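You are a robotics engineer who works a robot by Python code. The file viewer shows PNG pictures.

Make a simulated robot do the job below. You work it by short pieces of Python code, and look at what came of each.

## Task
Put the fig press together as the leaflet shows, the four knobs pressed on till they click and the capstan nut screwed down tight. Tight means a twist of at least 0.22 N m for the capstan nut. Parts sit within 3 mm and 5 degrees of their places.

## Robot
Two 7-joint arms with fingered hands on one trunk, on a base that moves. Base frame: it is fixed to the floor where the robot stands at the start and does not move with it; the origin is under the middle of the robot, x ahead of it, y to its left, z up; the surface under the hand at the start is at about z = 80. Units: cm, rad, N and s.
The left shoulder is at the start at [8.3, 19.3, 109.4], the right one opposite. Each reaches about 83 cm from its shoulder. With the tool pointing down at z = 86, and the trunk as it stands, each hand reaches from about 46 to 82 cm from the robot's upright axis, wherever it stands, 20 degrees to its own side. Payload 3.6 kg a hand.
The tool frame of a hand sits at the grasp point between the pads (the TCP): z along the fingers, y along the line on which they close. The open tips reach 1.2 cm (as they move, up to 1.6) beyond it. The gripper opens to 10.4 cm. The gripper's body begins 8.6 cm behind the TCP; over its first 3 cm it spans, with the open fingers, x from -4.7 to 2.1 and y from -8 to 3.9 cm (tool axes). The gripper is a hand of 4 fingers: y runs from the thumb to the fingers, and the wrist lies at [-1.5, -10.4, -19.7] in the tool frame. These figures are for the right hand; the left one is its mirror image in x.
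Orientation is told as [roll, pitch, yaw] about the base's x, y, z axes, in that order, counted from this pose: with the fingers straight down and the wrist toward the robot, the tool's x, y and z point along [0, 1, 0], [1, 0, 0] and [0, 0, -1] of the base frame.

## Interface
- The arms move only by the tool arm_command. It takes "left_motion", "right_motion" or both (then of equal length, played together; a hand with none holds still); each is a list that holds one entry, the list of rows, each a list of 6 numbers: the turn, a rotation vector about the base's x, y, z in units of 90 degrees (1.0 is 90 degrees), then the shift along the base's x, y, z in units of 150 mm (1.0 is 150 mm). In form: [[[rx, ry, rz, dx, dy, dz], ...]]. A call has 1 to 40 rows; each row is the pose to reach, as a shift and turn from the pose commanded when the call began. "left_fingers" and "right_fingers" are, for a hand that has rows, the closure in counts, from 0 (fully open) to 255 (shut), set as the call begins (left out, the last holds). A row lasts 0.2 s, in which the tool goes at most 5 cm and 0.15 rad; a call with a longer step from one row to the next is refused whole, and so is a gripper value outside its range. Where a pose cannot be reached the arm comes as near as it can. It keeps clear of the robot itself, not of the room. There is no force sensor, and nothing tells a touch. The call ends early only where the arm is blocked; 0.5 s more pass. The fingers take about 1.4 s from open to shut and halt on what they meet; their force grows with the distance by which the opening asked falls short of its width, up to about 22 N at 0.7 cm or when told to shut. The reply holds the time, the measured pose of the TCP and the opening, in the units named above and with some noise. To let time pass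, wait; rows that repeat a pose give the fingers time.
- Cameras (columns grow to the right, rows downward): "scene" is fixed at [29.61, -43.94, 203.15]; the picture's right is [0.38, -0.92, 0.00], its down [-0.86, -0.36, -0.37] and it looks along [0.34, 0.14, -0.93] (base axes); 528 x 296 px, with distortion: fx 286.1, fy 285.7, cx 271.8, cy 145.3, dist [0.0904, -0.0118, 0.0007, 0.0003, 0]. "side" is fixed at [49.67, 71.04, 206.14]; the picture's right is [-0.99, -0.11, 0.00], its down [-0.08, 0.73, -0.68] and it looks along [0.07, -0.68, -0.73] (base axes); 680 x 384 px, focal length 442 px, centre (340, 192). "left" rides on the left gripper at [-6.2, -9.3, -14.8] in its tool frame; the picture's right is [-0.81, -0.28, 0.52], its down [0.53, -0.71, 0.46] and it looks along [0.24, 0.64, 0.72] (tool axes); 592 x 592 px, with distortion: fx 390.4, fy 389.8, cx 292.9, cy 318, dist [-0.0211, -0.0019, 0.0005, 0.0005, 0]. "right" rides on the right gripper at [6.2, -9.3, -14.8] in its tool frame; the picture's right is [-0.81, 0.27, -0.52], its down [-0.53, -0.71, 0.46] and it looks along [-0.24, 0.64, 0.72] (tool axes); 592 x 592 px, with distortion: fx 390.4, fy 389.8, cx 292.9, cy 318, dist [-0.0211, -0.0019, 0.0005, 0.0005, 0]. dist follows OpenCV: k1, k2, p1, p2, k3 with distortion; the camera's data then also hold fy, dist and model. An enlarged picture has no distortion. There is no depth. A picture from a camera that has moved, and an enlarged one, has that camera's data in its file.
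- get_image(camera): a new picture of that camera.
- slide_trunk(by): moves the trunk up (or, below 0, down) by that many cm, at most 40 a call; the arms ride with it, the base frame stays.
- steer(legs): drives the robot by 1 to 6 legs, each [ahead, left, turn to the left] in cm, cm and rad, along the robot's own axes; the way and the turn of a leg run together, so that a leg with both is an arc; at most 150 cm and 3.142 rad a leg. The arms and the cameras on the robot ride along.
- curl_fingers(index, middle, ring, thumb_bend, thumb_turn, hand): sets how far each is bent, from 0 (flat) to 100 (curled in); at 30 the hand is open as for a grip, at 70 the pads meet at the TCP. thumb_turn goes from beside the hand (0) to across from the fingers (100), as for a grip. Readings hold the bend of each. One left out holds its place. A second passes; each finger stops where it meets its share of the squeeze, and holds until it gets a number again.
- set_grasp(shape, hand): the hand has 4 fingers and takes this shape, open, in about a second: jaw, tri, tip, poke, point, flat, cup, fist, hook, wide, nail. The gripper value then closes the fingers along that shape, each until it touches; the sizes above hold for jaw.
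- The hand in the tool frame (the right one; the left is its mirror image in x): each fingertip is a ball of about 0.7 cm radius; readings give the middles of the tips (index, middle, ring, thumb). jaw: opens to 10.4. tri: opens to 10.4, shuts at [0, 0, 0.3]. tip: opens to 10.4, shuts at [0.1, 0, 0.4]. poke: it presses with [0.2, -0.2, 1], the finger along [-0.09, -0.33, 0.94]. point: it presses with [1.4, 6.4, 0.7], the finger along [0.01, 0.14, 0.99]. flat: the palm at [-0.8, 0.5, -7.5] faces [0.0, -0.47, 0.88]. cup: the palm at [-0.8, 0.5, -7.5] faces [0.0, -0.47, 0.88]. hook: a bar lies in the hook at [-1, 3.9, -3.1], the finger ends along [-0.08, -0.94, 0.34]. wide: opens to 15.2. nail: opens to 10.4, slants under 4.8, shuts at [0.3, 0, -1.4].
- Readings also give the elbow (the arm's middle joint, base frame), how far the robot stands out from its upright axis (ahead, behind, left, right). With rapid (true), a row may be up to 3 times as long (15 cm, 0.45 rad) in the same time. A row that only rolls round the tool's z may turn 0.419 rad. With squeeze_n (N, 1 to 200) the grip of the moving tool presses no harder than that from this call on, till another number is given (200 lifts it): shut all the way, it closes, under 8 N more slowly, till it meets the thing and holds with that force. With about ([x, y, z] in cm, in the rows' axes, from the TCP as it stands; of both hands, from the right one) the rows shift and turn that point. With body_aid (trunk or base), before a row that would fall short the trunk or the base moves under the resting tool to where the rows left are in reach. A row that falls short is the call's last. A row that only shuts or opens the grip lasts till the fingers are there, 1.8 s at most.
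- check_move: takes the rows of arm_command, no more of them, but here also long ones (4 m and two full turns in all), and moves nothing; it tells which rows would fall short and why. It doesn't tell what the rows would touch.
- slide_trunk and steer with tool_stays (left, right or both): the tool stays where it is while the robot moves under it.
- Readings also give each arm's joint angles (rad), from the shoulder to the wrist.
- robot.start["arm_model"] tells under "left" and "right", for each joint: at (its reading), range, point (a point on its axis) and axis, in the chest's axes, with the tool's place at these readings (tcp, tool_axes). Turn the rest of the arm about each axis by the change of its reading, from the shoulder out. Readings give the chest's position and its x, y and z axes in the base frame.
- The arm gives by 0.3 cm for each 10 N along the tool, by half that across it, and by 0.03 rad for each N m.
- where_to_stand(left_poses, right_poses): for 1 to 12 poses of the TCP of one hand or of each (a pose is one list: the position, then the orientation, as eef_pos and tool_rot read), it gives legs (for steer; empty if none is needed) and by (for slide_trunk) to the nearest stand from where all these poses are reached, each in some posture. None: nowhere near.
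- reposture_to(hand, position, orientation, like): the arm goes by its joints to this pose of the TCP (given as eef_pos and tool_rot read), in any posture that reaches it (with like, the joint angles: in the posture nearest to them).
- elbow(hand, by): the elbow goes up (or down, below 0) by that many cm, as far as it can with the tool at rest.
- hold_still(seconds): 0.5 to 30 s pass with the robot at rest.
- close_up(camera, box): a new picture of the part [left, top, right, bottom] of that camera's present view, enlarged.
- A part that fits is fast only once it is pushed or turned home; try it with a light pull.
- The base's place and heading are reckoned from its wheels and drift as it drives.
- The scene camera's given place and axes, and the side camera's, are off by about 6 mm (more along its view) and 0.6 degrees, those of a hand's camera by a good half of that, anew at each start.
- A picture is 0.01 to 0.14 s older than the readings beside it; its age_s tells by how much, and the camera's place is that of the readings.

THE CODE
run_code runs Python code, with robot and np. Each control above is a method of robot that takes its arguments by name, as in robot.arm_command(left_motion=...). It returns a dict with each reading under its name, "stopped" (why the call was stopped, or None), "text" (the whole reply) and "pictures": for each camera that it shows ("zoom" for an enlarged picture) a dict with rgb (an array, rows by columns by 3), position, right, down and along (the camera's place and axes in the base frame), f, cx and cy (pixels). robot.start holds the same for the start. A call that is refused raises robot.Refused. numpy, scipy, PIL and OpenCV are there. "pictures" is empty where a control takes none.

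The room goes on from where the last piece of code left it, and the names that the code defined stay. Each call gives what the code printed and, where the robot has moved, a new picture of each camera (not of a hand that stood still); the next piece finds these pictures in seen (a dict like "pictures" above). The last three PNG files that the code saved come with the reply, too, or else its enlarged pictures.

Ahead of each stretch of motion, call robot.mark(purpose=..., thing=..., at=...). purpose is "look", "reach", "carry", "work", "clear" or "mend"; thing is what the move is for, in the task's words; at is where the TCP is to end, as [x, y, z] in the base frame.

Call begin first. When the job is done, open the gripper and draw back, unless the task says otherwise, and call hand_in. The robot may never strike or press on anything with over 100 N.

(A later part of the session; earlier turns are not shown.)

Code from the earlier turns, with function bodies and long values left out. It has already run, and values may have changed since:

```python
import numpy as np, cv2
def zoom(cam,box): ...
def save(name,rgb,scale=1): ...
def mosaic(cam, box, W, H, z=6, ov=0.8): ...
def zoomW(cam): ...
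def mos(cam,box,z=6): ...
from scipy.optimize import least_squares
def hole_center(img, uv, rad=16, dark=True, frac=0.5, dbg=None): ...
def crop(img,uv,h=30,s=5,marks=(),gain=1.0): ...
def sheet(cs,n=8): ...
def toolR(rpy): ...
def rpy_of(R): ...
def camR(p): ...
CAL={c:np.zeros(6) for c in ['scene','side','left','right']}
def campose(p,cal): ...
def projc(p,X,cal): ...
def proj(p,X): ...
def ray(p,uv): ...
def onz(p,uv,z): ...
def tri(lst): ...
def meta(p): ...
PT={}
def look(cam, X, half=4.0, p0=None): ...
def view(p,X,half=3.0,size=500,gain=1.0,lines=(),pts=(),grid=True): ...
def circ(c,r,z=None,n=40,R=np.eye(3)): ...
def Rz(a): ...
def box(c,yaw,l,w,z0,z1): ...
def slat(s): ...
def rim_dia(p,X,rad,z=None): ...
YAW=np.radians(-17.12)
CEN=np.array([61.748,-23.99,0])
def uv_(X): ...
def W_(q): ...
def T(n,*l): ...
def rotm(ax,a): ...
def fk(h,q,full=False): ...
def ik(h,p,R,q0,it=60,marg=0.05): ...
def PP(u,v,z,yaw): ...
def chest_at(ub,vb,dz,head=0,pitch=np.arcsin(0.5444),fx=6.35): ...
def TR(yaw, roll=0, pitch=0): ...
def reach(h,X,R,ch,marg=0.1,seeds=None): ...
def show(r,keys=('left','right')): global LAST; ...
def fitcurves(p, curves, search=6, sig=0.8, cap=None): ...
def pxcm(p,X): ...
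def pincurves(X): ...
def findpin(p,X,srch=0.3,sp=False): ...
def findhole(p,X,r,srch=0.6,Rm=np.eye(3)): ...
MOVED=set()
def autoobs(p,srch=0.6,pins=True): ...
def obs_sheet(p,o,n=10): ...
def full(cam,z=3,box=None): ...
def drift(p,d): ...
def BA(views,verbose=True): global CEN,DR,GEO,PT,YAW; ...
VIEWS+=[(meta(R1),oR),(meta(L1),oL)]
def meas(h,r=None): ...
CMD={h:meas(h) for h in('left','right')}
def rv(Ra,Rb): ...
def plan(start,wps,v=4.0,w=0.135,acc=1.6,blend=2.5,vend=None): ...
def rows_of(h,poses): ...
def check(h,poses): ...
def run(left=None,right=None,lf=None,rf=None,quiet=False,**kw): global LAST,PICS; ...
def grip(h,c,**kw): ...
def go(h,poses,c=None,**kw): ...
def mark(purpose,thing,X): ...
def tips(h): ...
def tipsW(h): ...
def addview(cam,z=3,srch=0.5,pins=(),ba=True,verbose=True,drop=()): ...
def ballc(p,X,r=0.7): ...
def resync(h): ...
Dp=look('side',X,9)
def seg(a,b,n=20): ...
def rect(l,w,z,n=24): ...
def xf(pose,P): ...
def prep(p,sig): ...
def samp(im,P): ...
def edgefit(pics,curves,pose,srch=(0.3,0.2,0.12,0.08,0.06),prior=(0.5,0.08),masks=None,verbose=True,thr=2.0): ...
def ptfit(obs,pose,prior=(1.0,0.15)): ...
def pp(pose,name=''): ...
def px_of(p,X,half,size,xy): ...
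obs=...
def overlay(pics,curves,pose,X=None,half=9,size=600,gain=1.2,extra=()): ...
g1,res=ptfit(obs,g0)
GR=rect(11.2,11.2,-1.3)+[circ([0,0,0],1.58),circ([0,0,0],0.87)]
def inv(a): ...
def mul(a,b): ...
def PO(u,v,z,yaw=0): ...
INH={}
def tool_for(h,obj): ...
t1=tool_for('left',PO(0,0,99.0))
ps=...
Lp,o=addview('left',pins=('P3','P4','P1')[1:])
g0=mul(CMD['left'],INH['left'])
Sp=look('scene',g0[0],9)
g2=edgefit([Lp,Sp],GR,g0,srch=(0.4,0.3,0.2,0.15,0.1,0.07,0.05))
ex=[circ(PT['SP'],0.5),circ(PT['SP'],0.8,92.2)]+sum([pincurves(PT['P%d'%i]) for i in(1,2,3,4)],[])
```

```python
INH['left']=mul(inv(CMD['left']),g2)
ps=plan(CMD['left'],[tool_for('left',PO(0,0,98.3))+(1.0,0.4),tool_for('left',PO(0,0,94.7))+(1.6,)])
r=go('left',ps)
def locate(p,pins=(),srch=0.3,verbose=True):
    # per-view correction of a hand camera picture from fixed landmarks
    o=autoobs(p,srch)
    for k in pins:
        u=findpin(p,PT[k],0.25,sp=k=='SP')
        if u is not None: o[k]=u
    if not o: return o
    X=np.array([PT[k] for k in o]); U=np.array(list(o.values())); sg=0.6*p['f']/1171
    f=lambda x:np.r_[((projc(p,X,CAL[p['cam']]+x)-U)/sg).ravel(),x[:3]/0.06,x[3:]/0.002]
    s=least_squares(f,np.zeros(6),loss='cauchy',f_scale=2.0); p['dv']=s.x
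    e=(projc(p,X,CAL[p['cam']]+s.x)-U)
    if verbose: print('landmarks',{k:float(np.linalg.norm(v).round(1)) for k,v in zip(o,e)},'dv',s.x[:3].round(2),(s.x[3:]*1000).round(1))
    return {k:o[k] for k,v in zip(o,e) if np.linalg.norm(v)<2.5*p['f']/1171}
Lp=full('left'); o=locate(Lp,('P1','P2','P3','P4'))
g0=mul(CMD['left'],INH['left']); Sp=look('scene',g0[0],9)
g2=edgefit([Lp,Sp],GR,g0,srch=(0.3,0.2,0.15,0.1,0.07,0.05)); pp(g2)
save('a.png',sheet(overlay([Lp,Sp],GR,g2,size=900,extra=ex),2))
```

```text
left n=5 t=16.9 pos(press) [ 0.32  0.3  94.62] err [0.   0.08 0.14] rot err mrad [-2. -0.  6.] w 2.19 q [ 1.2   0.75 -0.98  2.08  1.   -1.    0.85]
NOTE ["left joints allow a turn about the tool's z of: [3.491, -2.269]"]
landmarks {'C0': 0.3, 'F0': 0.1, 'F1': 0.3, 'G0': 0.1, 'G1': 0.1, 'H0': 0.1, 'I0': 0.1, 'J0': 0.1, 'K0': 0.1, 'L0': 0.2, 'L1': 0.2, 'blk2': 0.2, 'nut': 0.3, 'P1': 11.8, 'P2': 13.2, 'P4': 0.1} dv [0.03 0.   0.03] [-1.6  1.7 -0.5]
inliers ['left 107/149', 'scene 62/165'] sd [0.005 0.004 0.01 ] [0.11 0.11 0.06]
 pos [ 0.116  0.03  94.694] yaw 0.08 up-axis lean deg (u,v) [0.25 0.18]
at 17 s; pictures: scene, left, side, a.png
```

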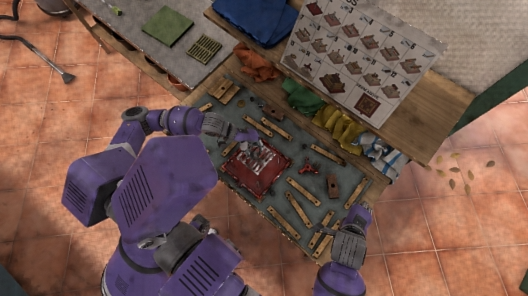

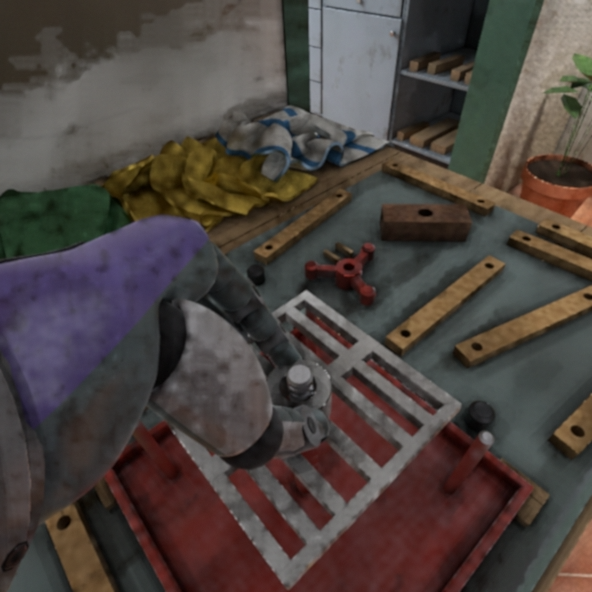

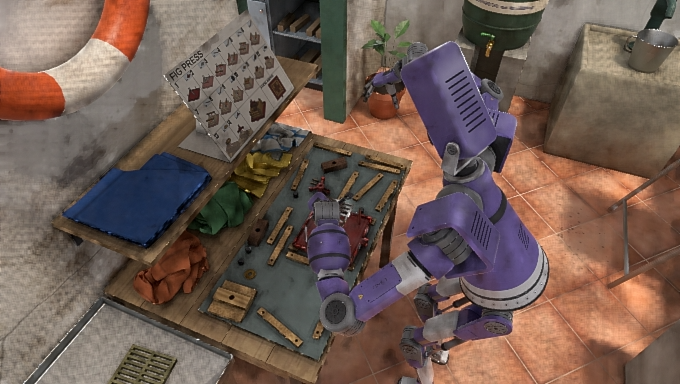

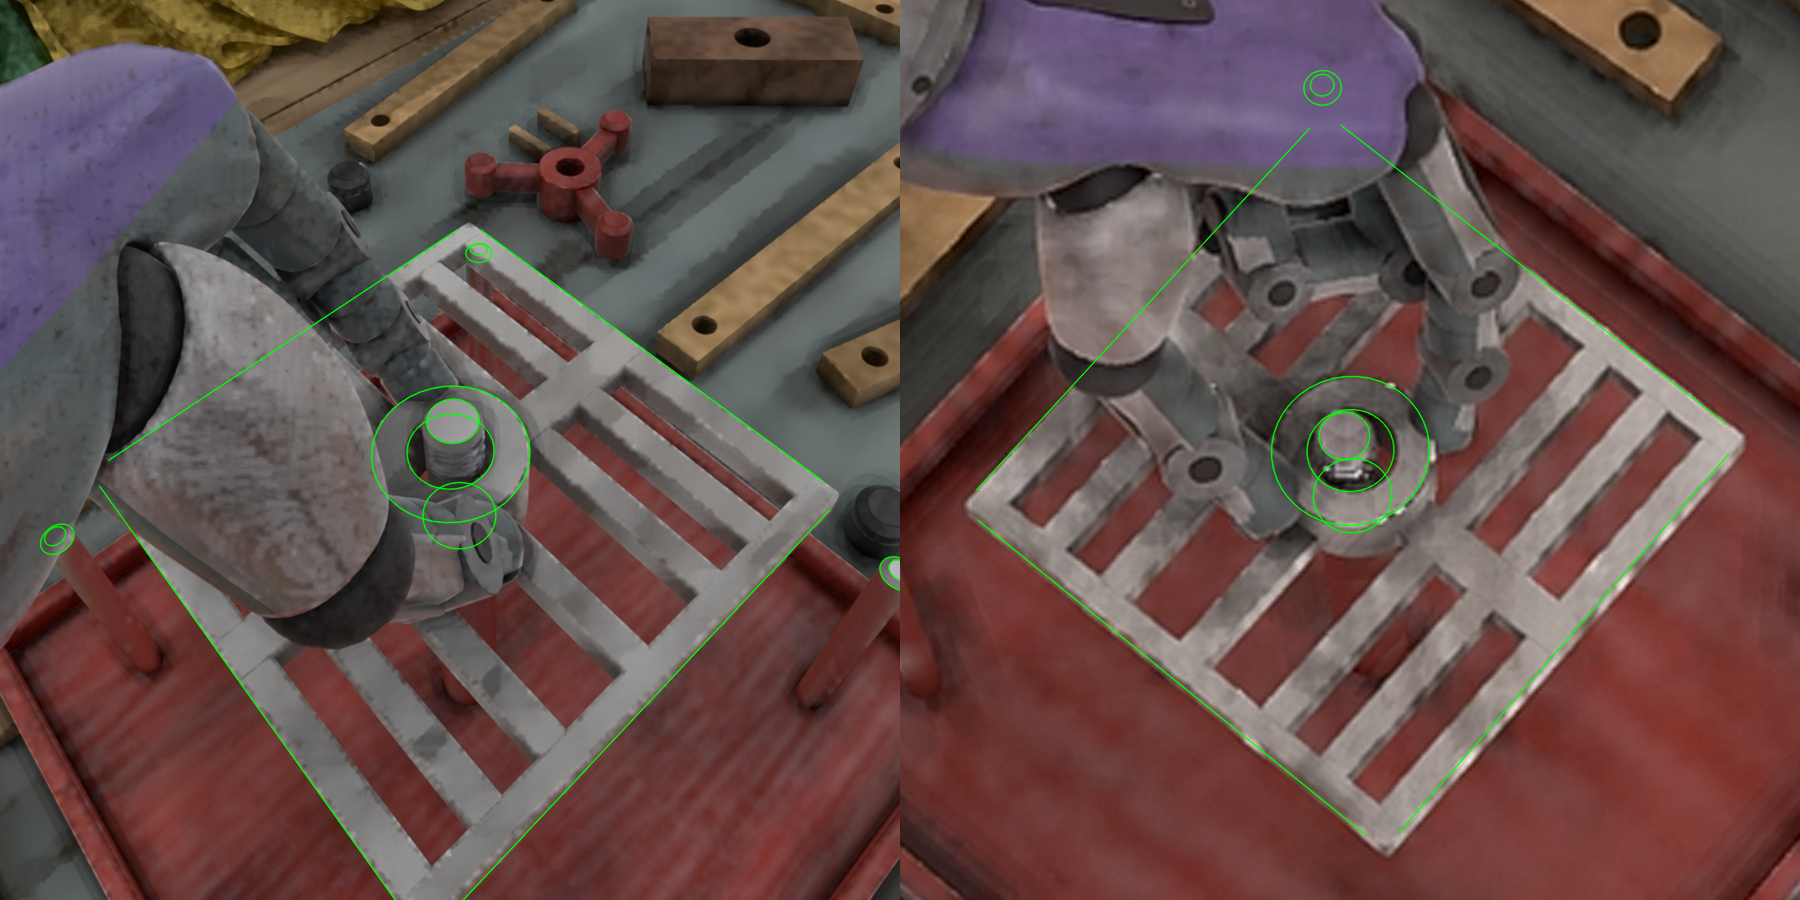

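```python
INH['left']=mul(inv(CMD['left']),g2)
ps=plan(CMD['left'],[tool_for('left',PO(0,0,94.45))+(0.5,0.1),tool_for('left',PO(0,0,93.6))+(0.5,)])
r=go('left',ps)
def measure(h,curves,fixed=('scene',),pins=('P1','P2','P3','P4'),srch=(0.3,0.2,0.15,0.1,0.07,0.05),half=9,extra=None,size=800,g0=None,prior=(0.5,0.08),keep=False):
    global MP
    Hp=full(h); o=locate(Hp,pins)
    if keep and len(o)>=3: VIEWS.append(({k:v for k,v in meta(Hp).items() if k!='dv'},o))
    g0=g0 or mul(CMD[h],INH[h]); MP=[Hp]+[look(c,g0[0],half) for c in fixed]
    g=edgefit(MP,curves,g0,srch=srch,prior=prior); pp(g)
    save('a.png',sheet(overlay(MP,curves,g,half=half,size=size,extra=ex if extra is None else extra),len(MP)))
    return g
g2=measure('left',GR)
```

```text
left n=3 t=17.9 pos(press) [ 0.33  0.36 93.49] err [0.13 0.16 0.1 ] rot err mrad [-0.  1. -3.] w 2.25 q [ 1.18  0.75 -1.    2.06  0.99 -0.98  0.83]
NOTE ["left joints allow a turn about the tool's z of: [3.491, -2.269]"]
landmarks {'C0': 0.5, 'F0': 0.3, 'F1': 0.2, 'G0': 0.1, 'G1': 0.0, 'H0': 0.2, 'I0': 0.2, 'J0': 0.1, 'K0': 0.1, 'L0': 0.1, 'L1': 0.1, 'blk2': 0.1, 'nut': 0.4, 'P1': 13.5, 'P2': 0.6, 'P4': 0.1} dv [ 0.01 -0.02  0.02] [-1.9 -0.2  0.3]
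inliers ['left 110/153', 'scene 61/163'] sd [0.004 0.004 0.01 ] [0.11 0.11 0.06]
 pos [ 0.    -0.02  93.575] yaw -0.05 up-axis lean deg (u,v) [ 0.51 -0.26]
at 18 s; pictures: scene, left, side, a.png
```

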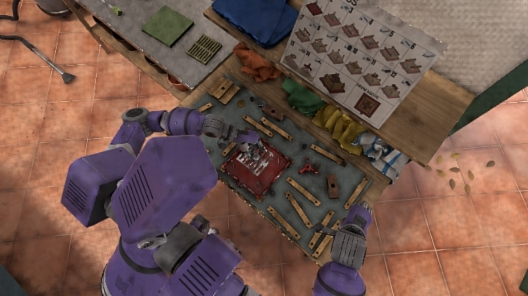

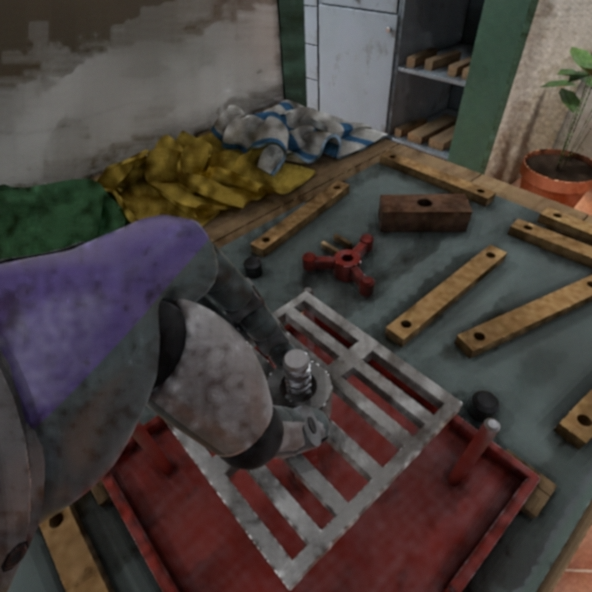

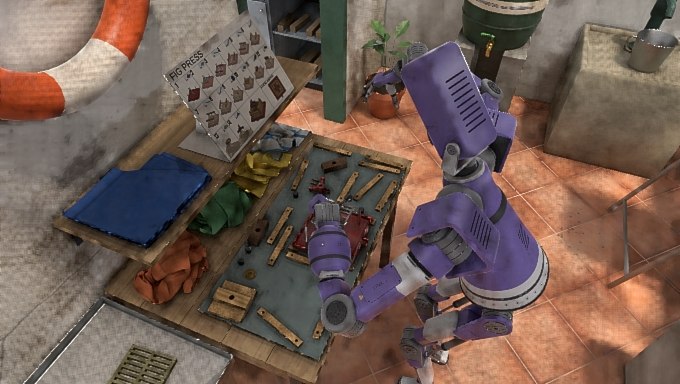

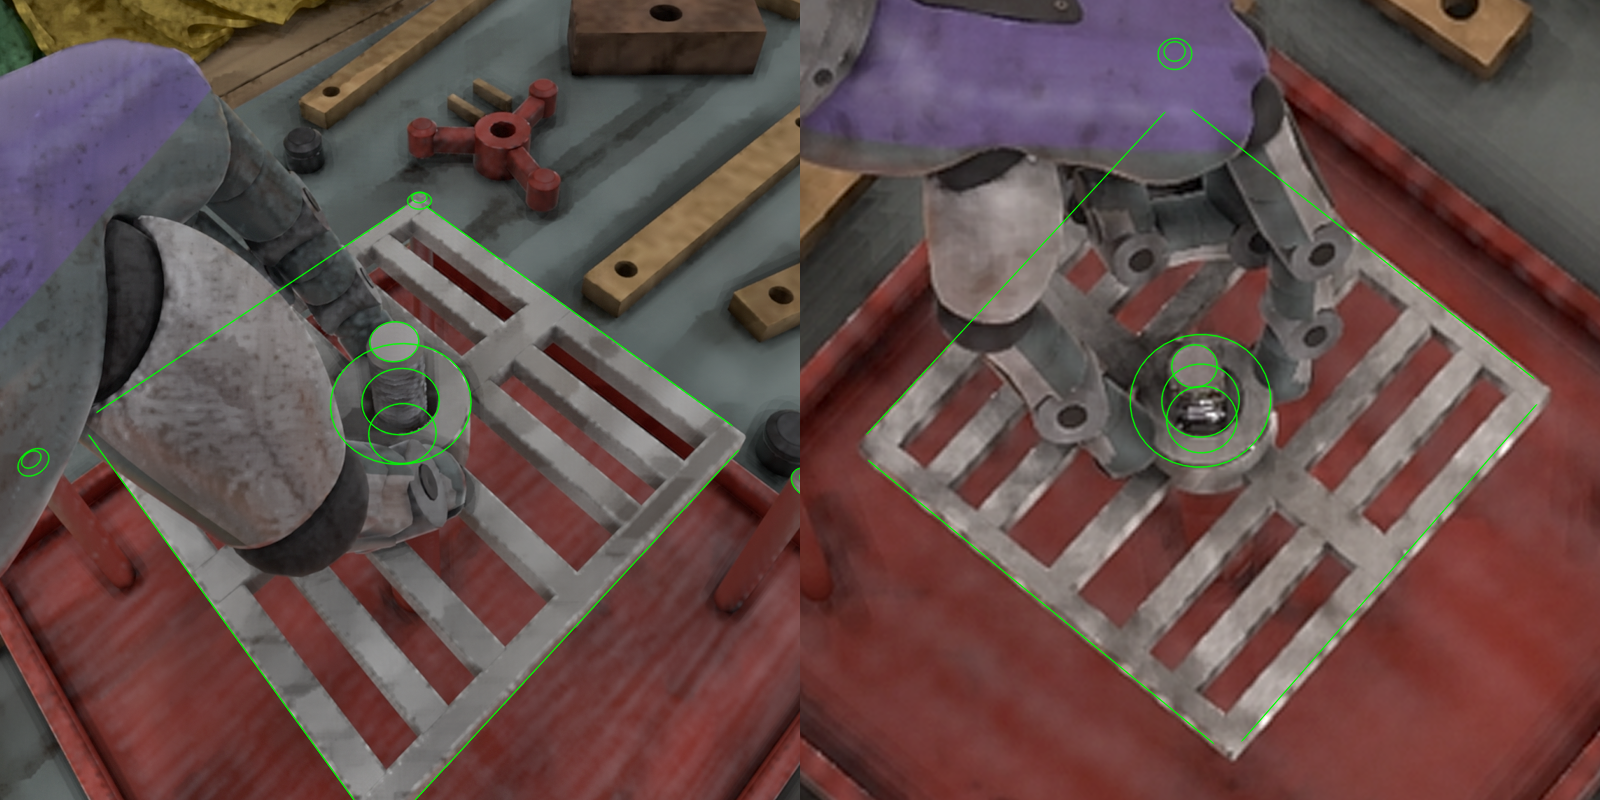

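```python
cs=[]
for k in('P4','P1'):
    X=PT[k].copy();X[2]=82
    z=look('left',X,2); z['dv']=MP[0]['dv']
    cs.append(view(z,X,1.2,500,1.8,lines=[circ(X,0.4,81.8)[:],circ(X,0.4,82.2)],grid=False)); cs.append(view(z,X,1.2,500,1.8,grid=False))
save('a.png',sheet(cs,2))
```

```text
at 18 s; pictures: a.png
```

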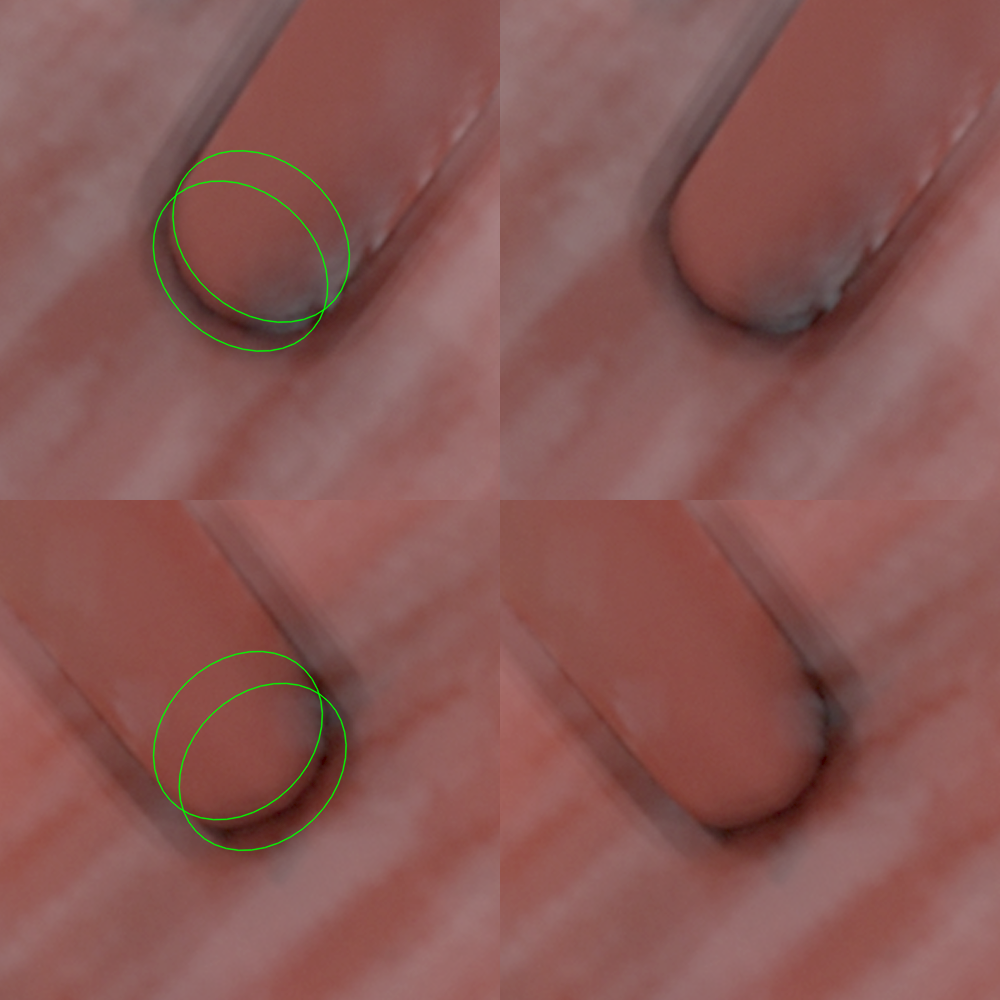

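```python
INH['left']=mul(inv(CMD['left']),g2)
ps=plan(CMD['left'],[tool_for('left',PO(0,0,87))+(2.0,0),tool_for('left',PO(0,0,84.08))+(1.0,)])
r=go('left',ps)
g2=measure('left',GR)
```

```text
left n=7 t=19.7 pos(press) [ 0.31  0.23 84.14] err [0.11 0.01 0.24] rot err mrad [-1.  5. -2.] w 2.19 q [ 1.03  0.7  -1.06  1.89  0.89 -0.78  0.7 ]
NOTE ["left joints allow a turn about the tool's z of: [0.349, -2.618]"]
landmarks {'F1': 0.3, 'G0': 0.5, 'G1': 0.2, 'H0': 0.6, 'J0': 0.3, 'L0': 0.3, 'L1': 0.4, 'blk2': 0.1, 'nut': 0.9, 'P1': 1.0, 'P2': 0.8} dv [0.03 0.05 0.02] [ 0.3 -1.1 -0.6]
inliers ['left 98/134', 'scene 62/155'] sd [0.005 0.004 0.011] [0.12 0.14 0.06]
 pos [-0.036 -0.019 84.11 ] yaw -2.04 up-axis lean deg (u,v) [-0.11  0.02]
at 20 s; pictures: scene, left, side, a.png
```

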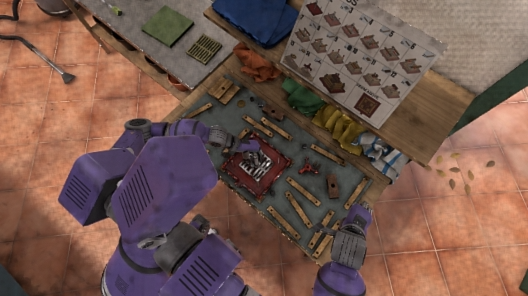

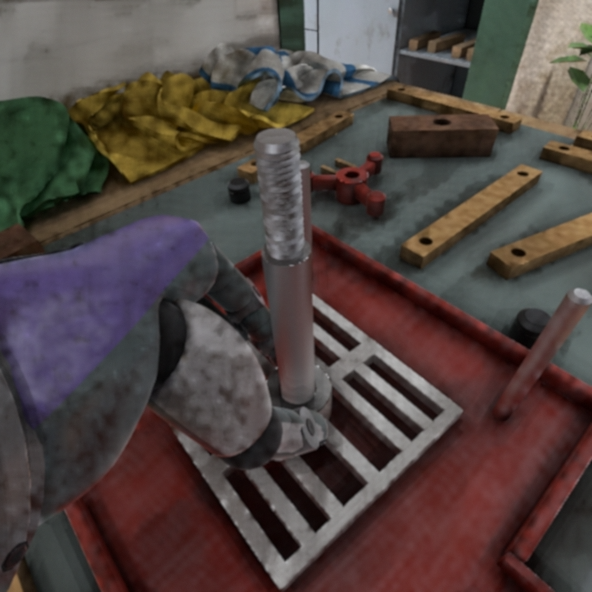

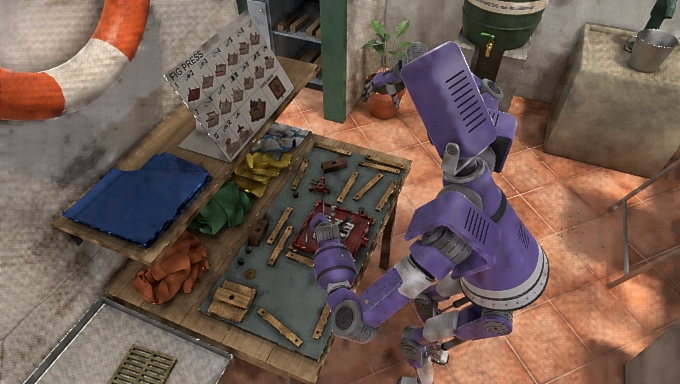

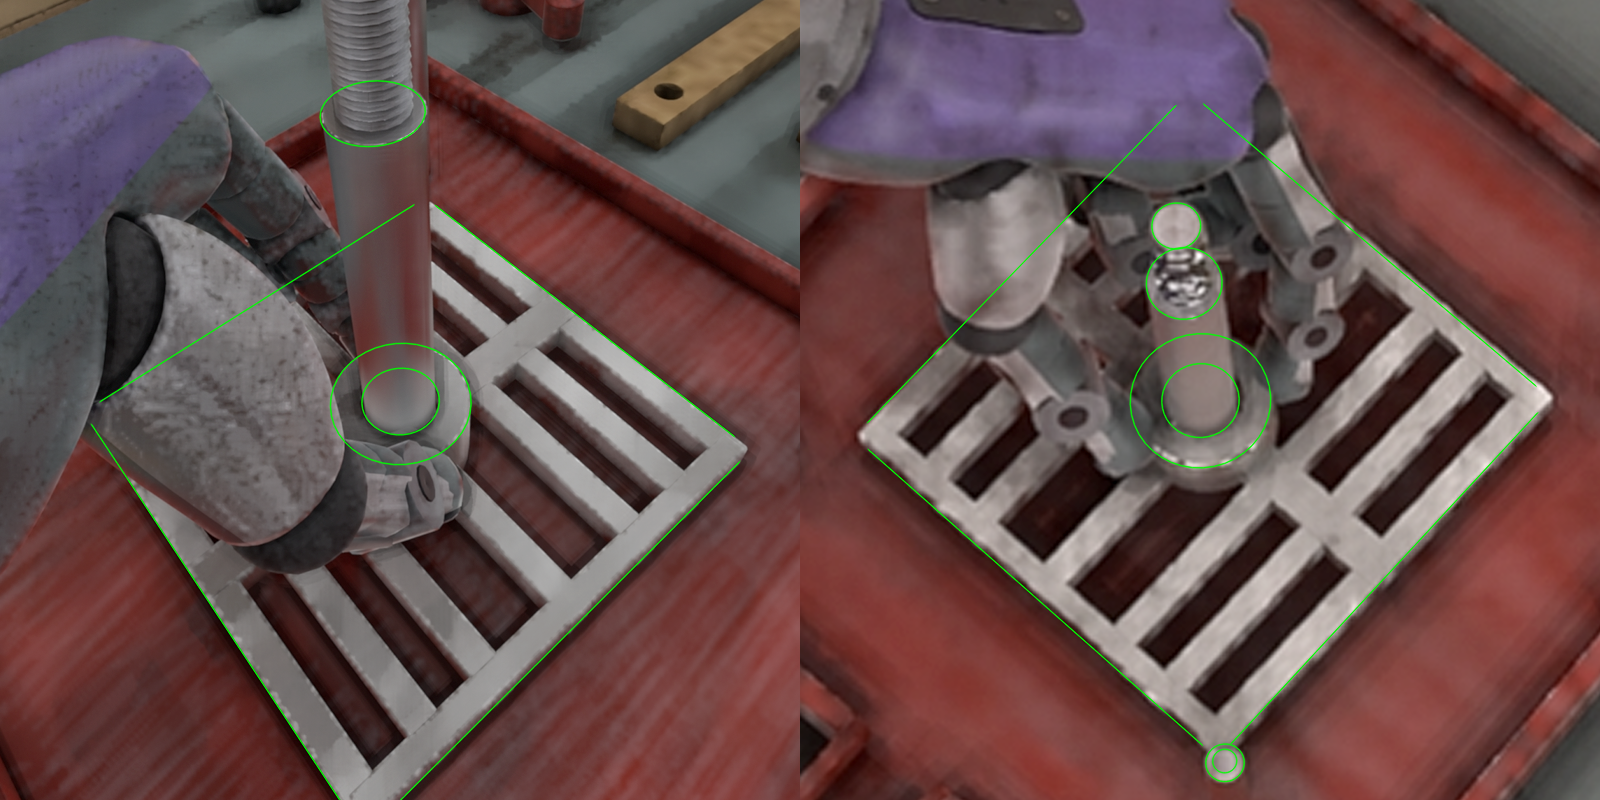

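```python
zt=look('left',PT['SP']-[0,0,1.8],2.2); zt['dv']=MP[0]['dv']; ZT=zt
INH['left']=mul(inv(CMD['left']),g2)
r=go('left',plan(CMD['left'],[tool_for('left',PO(0,0,84.02,0.2))+(0.5,)]))
mark('clear','grate',CMD['left'][0]+[0,0,10])
r=grip('left',130)
INH['left']=mul(inv(CMD['left']),PO(0,0,84.02))
g2=measure('left',GR)
save('b.png',view(zt,PT['SP']-[0,0,1.8],2.2,800,1.2,lines=[np.array([PT['SP']+[0,0,-i*0.5] for i in range(8)])],pts=[PT['SP']+W_([-0.6*0.72,0.6*0.69,-i*0.5])-CEN for i in range(8)],grid=False))
```

```text
left n=3 t=20.6 pos(press) [ 0.29  0.26 84.12] err [0.06 0.02 0.31] rot err mrad [-4.  4. -2.] w 2.2 q [ 1.    0.7  -1.04  1.91  0.83 -0.78  0.76]
NOTE ["left joints allow a turn about the tool's z of: [0.349, -2.443]"]
left n=1 t=22.2 pos(press) [ 0.2   0.28 83.98] err [-0.03  0.04  0.17] rot err mrad [-5.  3. -4.] w 5.06 q [ 1.    0.7  -1.04  1.91  0.82 -0.78  0.77]
NOTE ["left joints allow a turn about the tool's z of: [0.349, -2.443]"]
code6:27: RuntimeWarning: divide by zero encountered in divide
  q=(pts-[ex,ey])@Rm.T; res=(np.hypot(q[:,0]/(a/2),q[:,1]/(b/2))-1)*(a+b)/4
numpy/lib/_function_base_impl.py:4671: RuntimeWarning: invalid value encountered in subtract
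  diff_b_a = subtract(b, a)
landmarks {'F1': 0.3, 'G0': 0.2, 'G1': 0.2, 'H0': 0.5, 'J0': 0.1, 'L0': 0.2, 'L1': 0.0, 'blk2': 0.1, 'nut': 0.3, 'P1': 11.1, 'P2': 1.3} dv [ 0.08  0.08 -0.06] [-2.1  0.9 -1.1]
inliers ['left 77/138', 'scene 55/152'] sd [0.006 0.005 0.012] [0.13 0.12 0.08]
 pos [-0.022  0.057 84.144] yaw -0.29 up-axis lean deg (u,v) [-0.4  0. ]
at 22 s; pictures: scene, left, side, a.png, b.png
```

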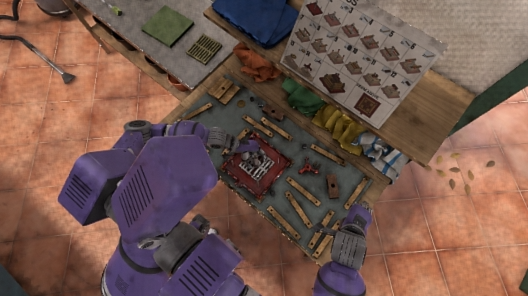

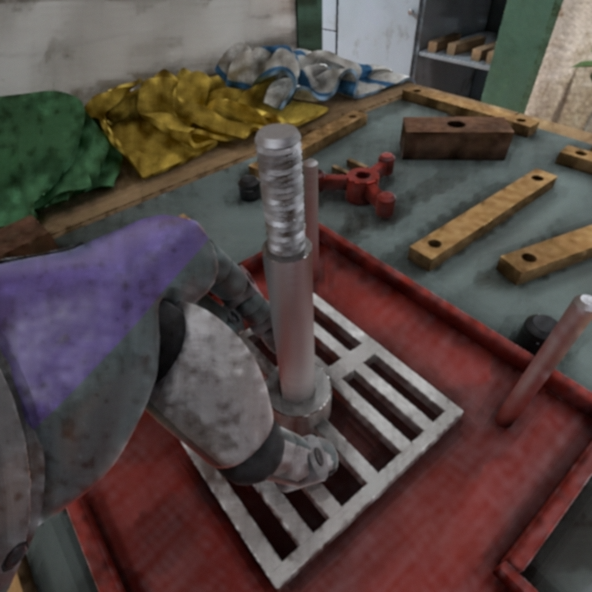

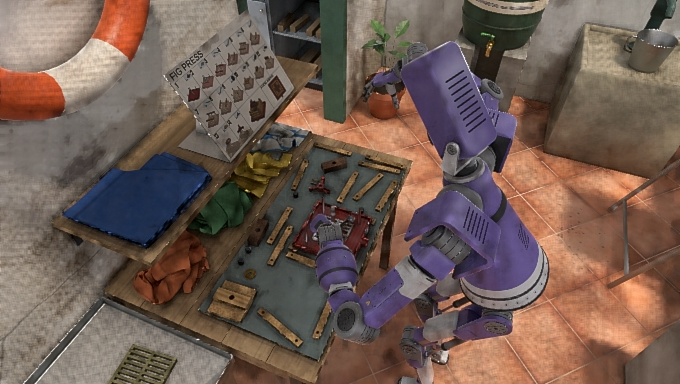

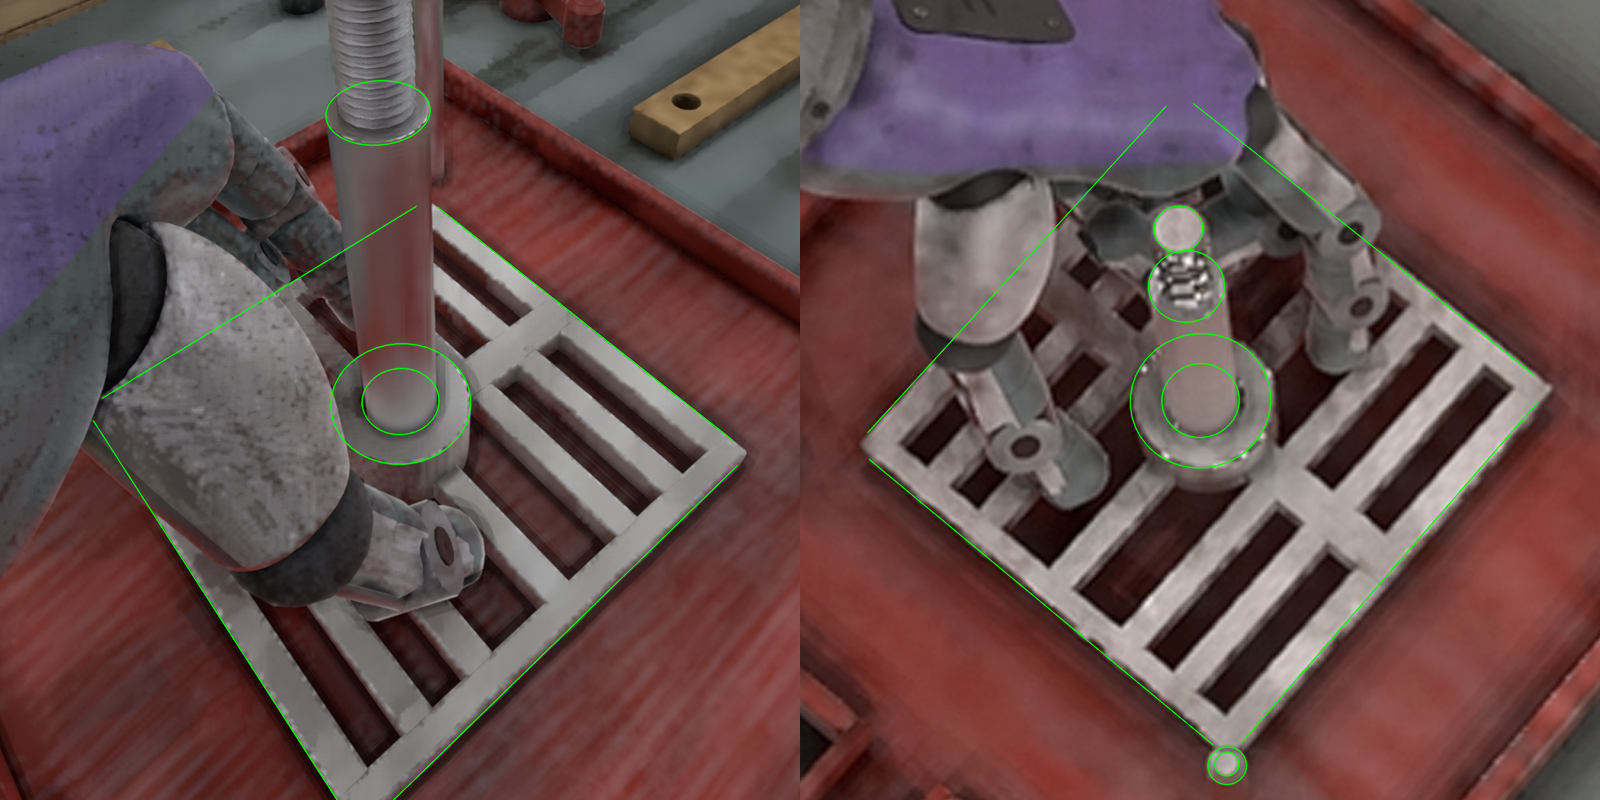

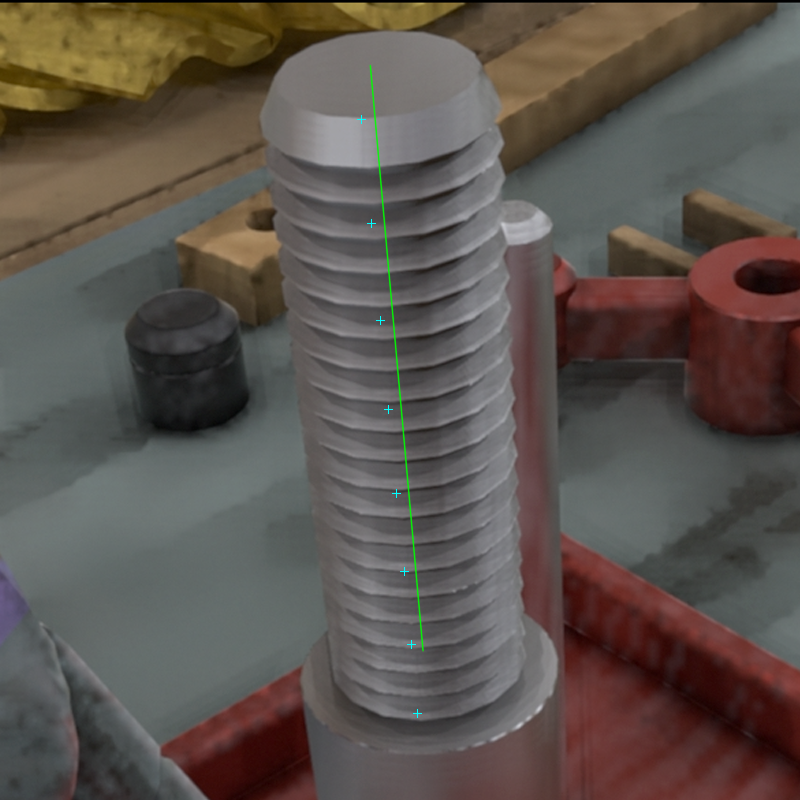

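```python
def slat_pose(s,yawref):
    # slat frame: origin middle of the top face, y across (toward the fingers), x along; yaw nearest to yawref (deg, press frame, of the closing axis)
    c,a=slat(s); y=np.degrees(a-YAW)+90
    y=y-180*np.round((y-yawref)/180); return c,y
c,y=slat_pose('D',0); print(uv_(c),y)
mark('reach','slat',c)
p0,Rr=CMD['left']
ps=plan(CMD['left'],[(p0+[0,0,10],Rr,2.5,2.5),(W_([9,10,95.5]),TR(-8,-12),None,4),(c+[0,0,6],TR(y))],v=3.6)
for p,R in ps: print(uv_(p).round(1),end=' ')
r=go('left',ps)
r=robot.set_grasp(shape='tri',hand='left'); LAST=r; print(r['left_bend'],r['left_fingertips'])
```

```text
[14.634 11.821 82.214] 3.153142297136924
[ 0.2  0.2 85. ] [ 0.2  0.2 87.3] [ 0.2  0.2 89.6] [ 0.3  0.3 92. ] [ 1.2  1.3 93.8] [ 3.4  3.7 94.4] [ 5.6  6.2 94.8] [ 7.9  8.6 95. ] [10.4 10.4 93.5] [12.5 11.1 91. ] [14.  11.6 89.1] [14.6 11.8 88.2] left n=12 t=25.0 pos(press) [14.77 11.93 88.38] err [0.14 0.11 0.17] rot err mrad [-4.  3.  3.] w 5.1 q [ 1.36  0.57 -1.1   1.65  0.52 -1.32  1.01]
NOTE ["left joints allow a turn about the tool's z of: [1.92, -1.92]"]
[31.0, 35.0, 95.0, 34.0, 98.0] [[-0.75, 5.8, 0.23], [0.96, 5.18, 0.43], [2.49, -0.7, -5.55], [-0.06, -5.9, 0.25]]
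at 26 s; pictures: scene, left, side
```

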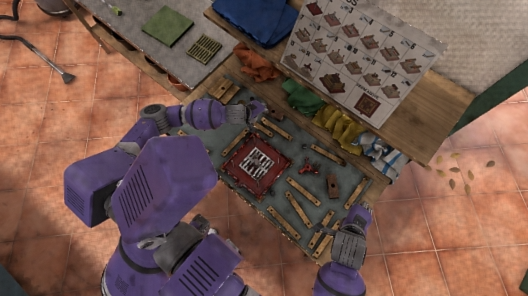

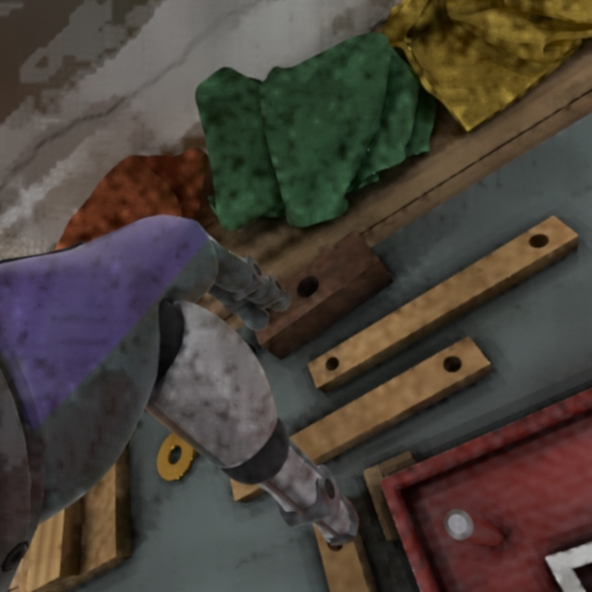

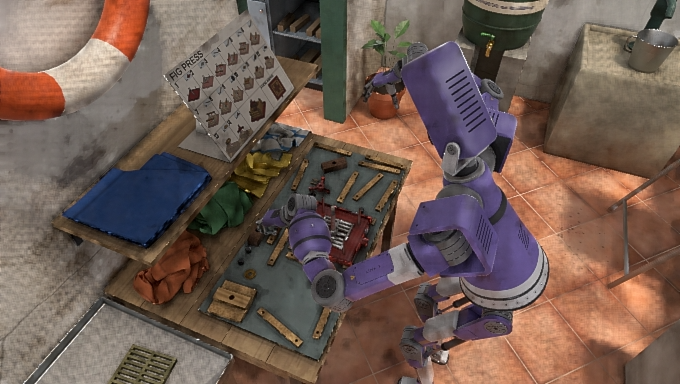

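```python
BIAS={'left':Rz(YAW)@[0.08,0.08,0.17],'right':np.zeros(3)}
Lp,o=addview('left',pins=('P1',),verbose=False); print(o.keys(),GEO,CEN,np.degrees(YAW))
def grasp_pose(h,s,yawref,off=0.0,dy=0.0,dz=-0.08):
    c,y=slat_pose(s,yawref); R=TR(y)
    return c+R@[off,dy,0]+[0,0,dz]-BIAS[h],R,(c,Rz(YAW+np.radians(y)))
X,R,OB=grasp_pose('left','D',0,2.7)
ps=plan(CMD['left'],[(X+[0,0,2.5],R,1.6,1.5),(X,R,1.0)])
r=go('left',ps,c=172); print(r['left_fingertips']); print(uv_(tipsW('left')))
Lp=full('left'); o=locate(Lp,('P1',))
def slatcurves(p=None,pose=None):
    cv=rect(2.0,17.2,0,40)+[circ([0,7,0],0.475,n=24),circ([0,-7,0],0.475,n=24)]
    if p is not None:
        C=pose[1].T@(campose(p,CAL[p['cam']])[0]-pose[0]); b=rect(2.0,17.2,-1.2,40)
        if C[0]>2.5: cv.append(b[0])
        if C[0]<-2.5: cv.append(b[2])
        if C[1]<-10: cv.append(b[1])
        if C[1]>10: cv.append(b[3])
    return cv
Sp=look('scene',OB[0],10)
save('a.png',sheet(overlay([Lp,Sp],slatcurves,OB,half=10,size=900),2))
```

```text
dict_keys(['D1', 'E0', 'E1', 'blk1', 'wash', 'P1']) [82.281 14.004 90.409] [ 61.828 -24.046   0.   ] -16.985635473970696
left n=6 t=27.8 pos(press) [14.51 14.57 82.39] err [0.11 0.14 0.36] rot err mrad [-8.  1.  0.] w 3.45 q [ 1.25  0.61 -1.11  1.57  0.46 -1.16  1.  ]
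NOTE ["left joints allow a turn about the tool's z of: [1.745, -1.745]"]
[[-0.89, 2.38, 0.44], [0.89, 2.32, 0.29], [2.43, -0.78, -5.58], [0.03, -2.3, 0.23]]
[[16.934 13.81  81.955]
 [16.776 15.585 82.091]
 [13.599 16.998 87.951]
 [12.211 14.47  82.162]]
landmarks {'C0': 0.3, 'D1': 0.4, 'E0': 0.4, 'blk1': 0.2, 'P1': 0.1} dv [ 0.05  0.01 -0.04] [-0.5  0.3 -0.2]
at 28 s; pictures: scene, left, side, a.png
```

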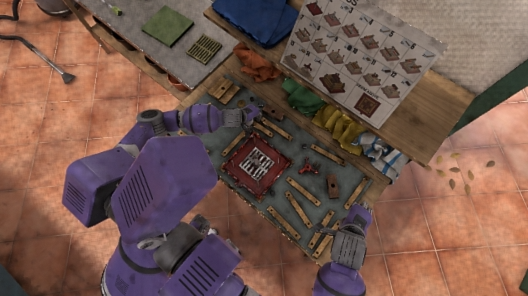

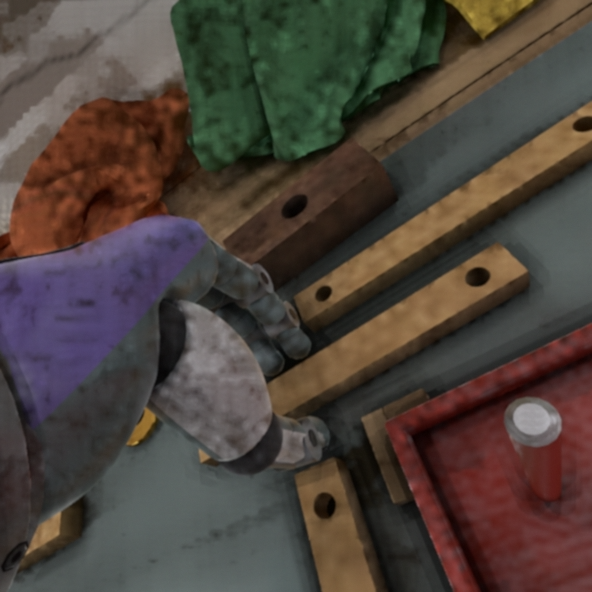

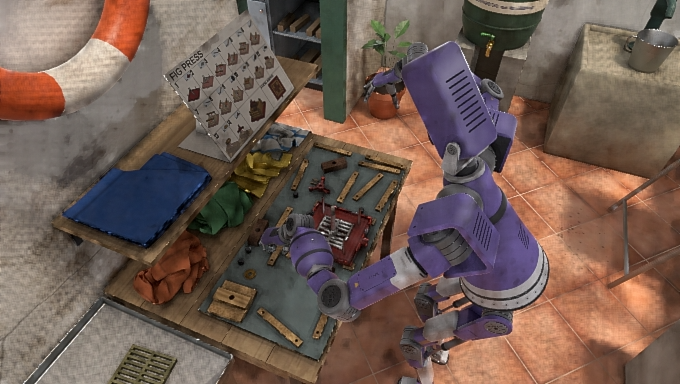

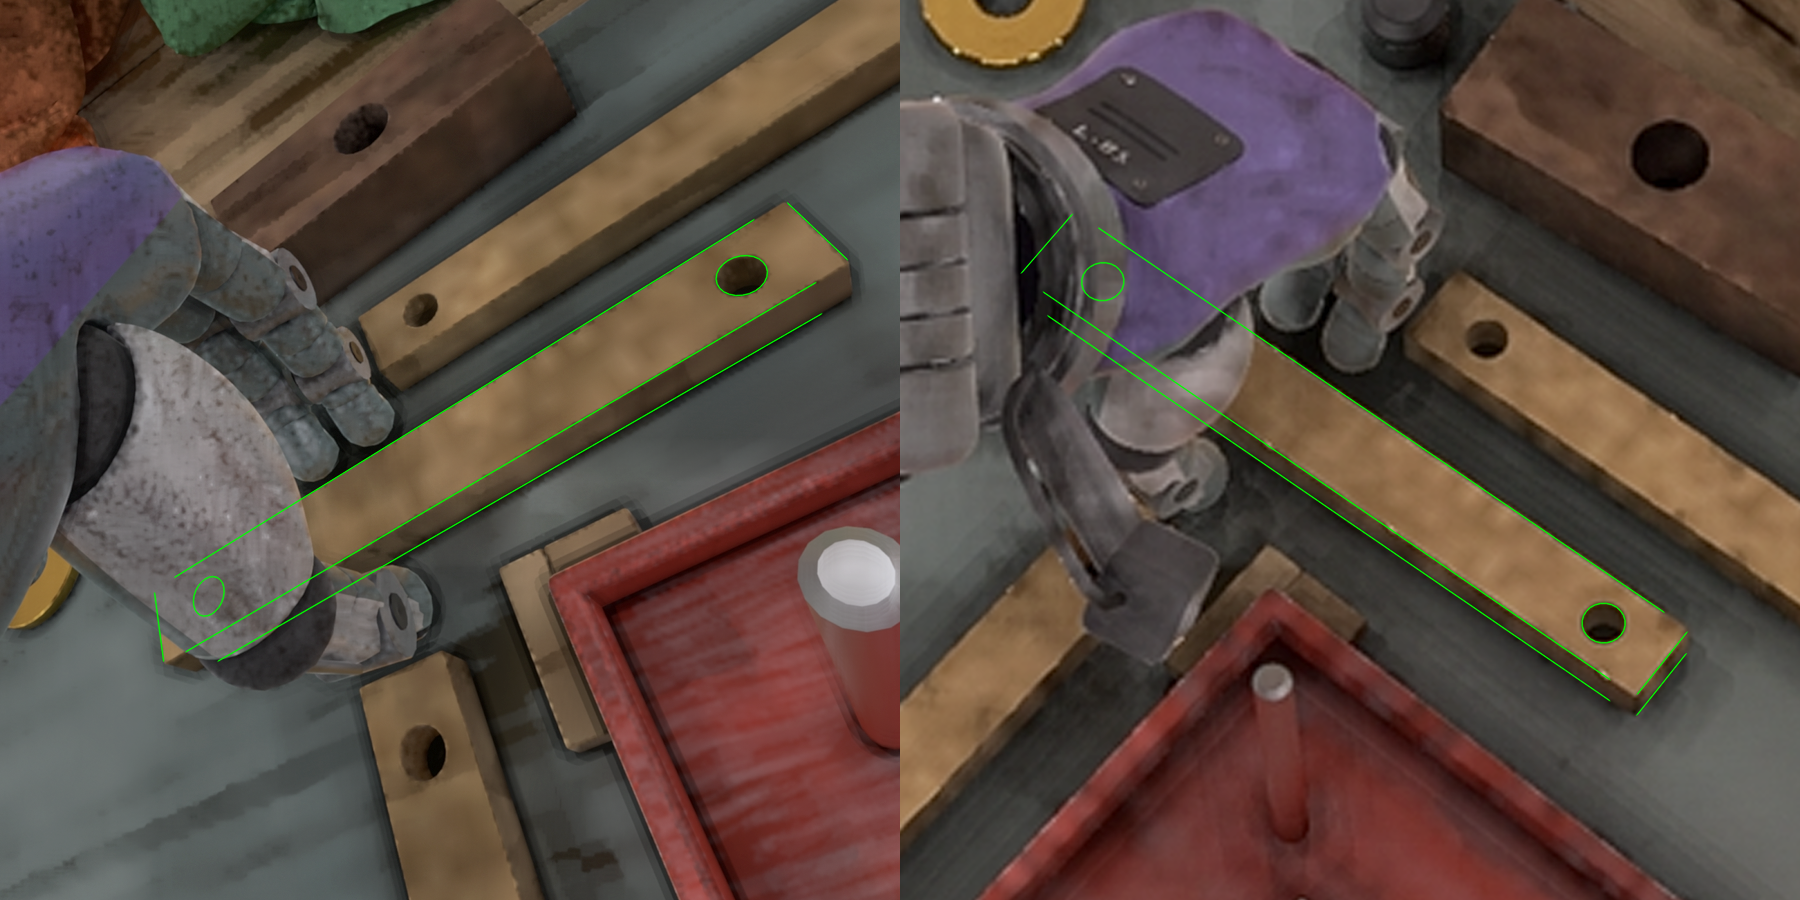

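```python
r=grip('left',255); print(r['left_fingertips'],r['left_bend'])
MOVED.add('D')
INH['left']=mul(inv(CMD['left']),OB)
mark('carry','slat',W_([7,2.7,84.2]))
r=go('left',plan(CMD['left'],[(CMD['left'][0]+[0,0,3],CMD['left'][1],1.5)])); print(r['left_fingertips'])
g2=measure('left',slatcurves,half=10,srch=(0.5,0.4,0.3,0.2,0.15,0.1,0.07,0.05))
```

```text
left n=1 t=28.7 pos(press) [14.54 14.47 82.46] err [0.14 0.04 0.43] rot err mrad [-8.  3.  1.] w 1.37 q [ 1.25  0.61 -1.11  1.57  0.46 -1.16  0.99]
NOTE ["left joints allow a turn about the tool's z of: [1.745, -1.745]"]
[[-0.84, 1.55, 0.41], [0.85, 1.49, 0.39], [2.48, -0.75, -5.49], [-0.08, -1.75, 0.39]] [63.0, 63.0, 95.0, 65.0, 100.0]
left n=3 t=29.8 pos(press) [14.4  14.45 85.27] err [0.   0.02 0.24] rot err mrad [-6.  1. -1.] w 1.36 q [ 1.3   0.63 -1.11  1.63  0.5  -1.22  1.  ]
NOTE ["left joints allow a turn about the tool's z of: [1.92, -1.92]"]
[[-0.85, 1.5, 0.32], [0.91, 1.39, 0.43], [2.45, -0.59, -6.39], [-0.13, -1.36, 0.3]]
landmarks {'C0': 0.3, 'E0': 0.2, 'blk1': 0.3, 'P1': 0.2} dv [ 0.07 -0.05 -0.02] [ 0.7 -1.7  0. ]
inliers ['left 92/141', 'scene 127/170'] sd [0.007 0.008 0.012] [0.15 0.3  0.09]
 pos [14.669 11.857 85.042] yaw 6.14 up-axis lean deg (u,v) [ 0.76 -1.28]
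at 30 s; pictures: scene, left, side, a.png
```

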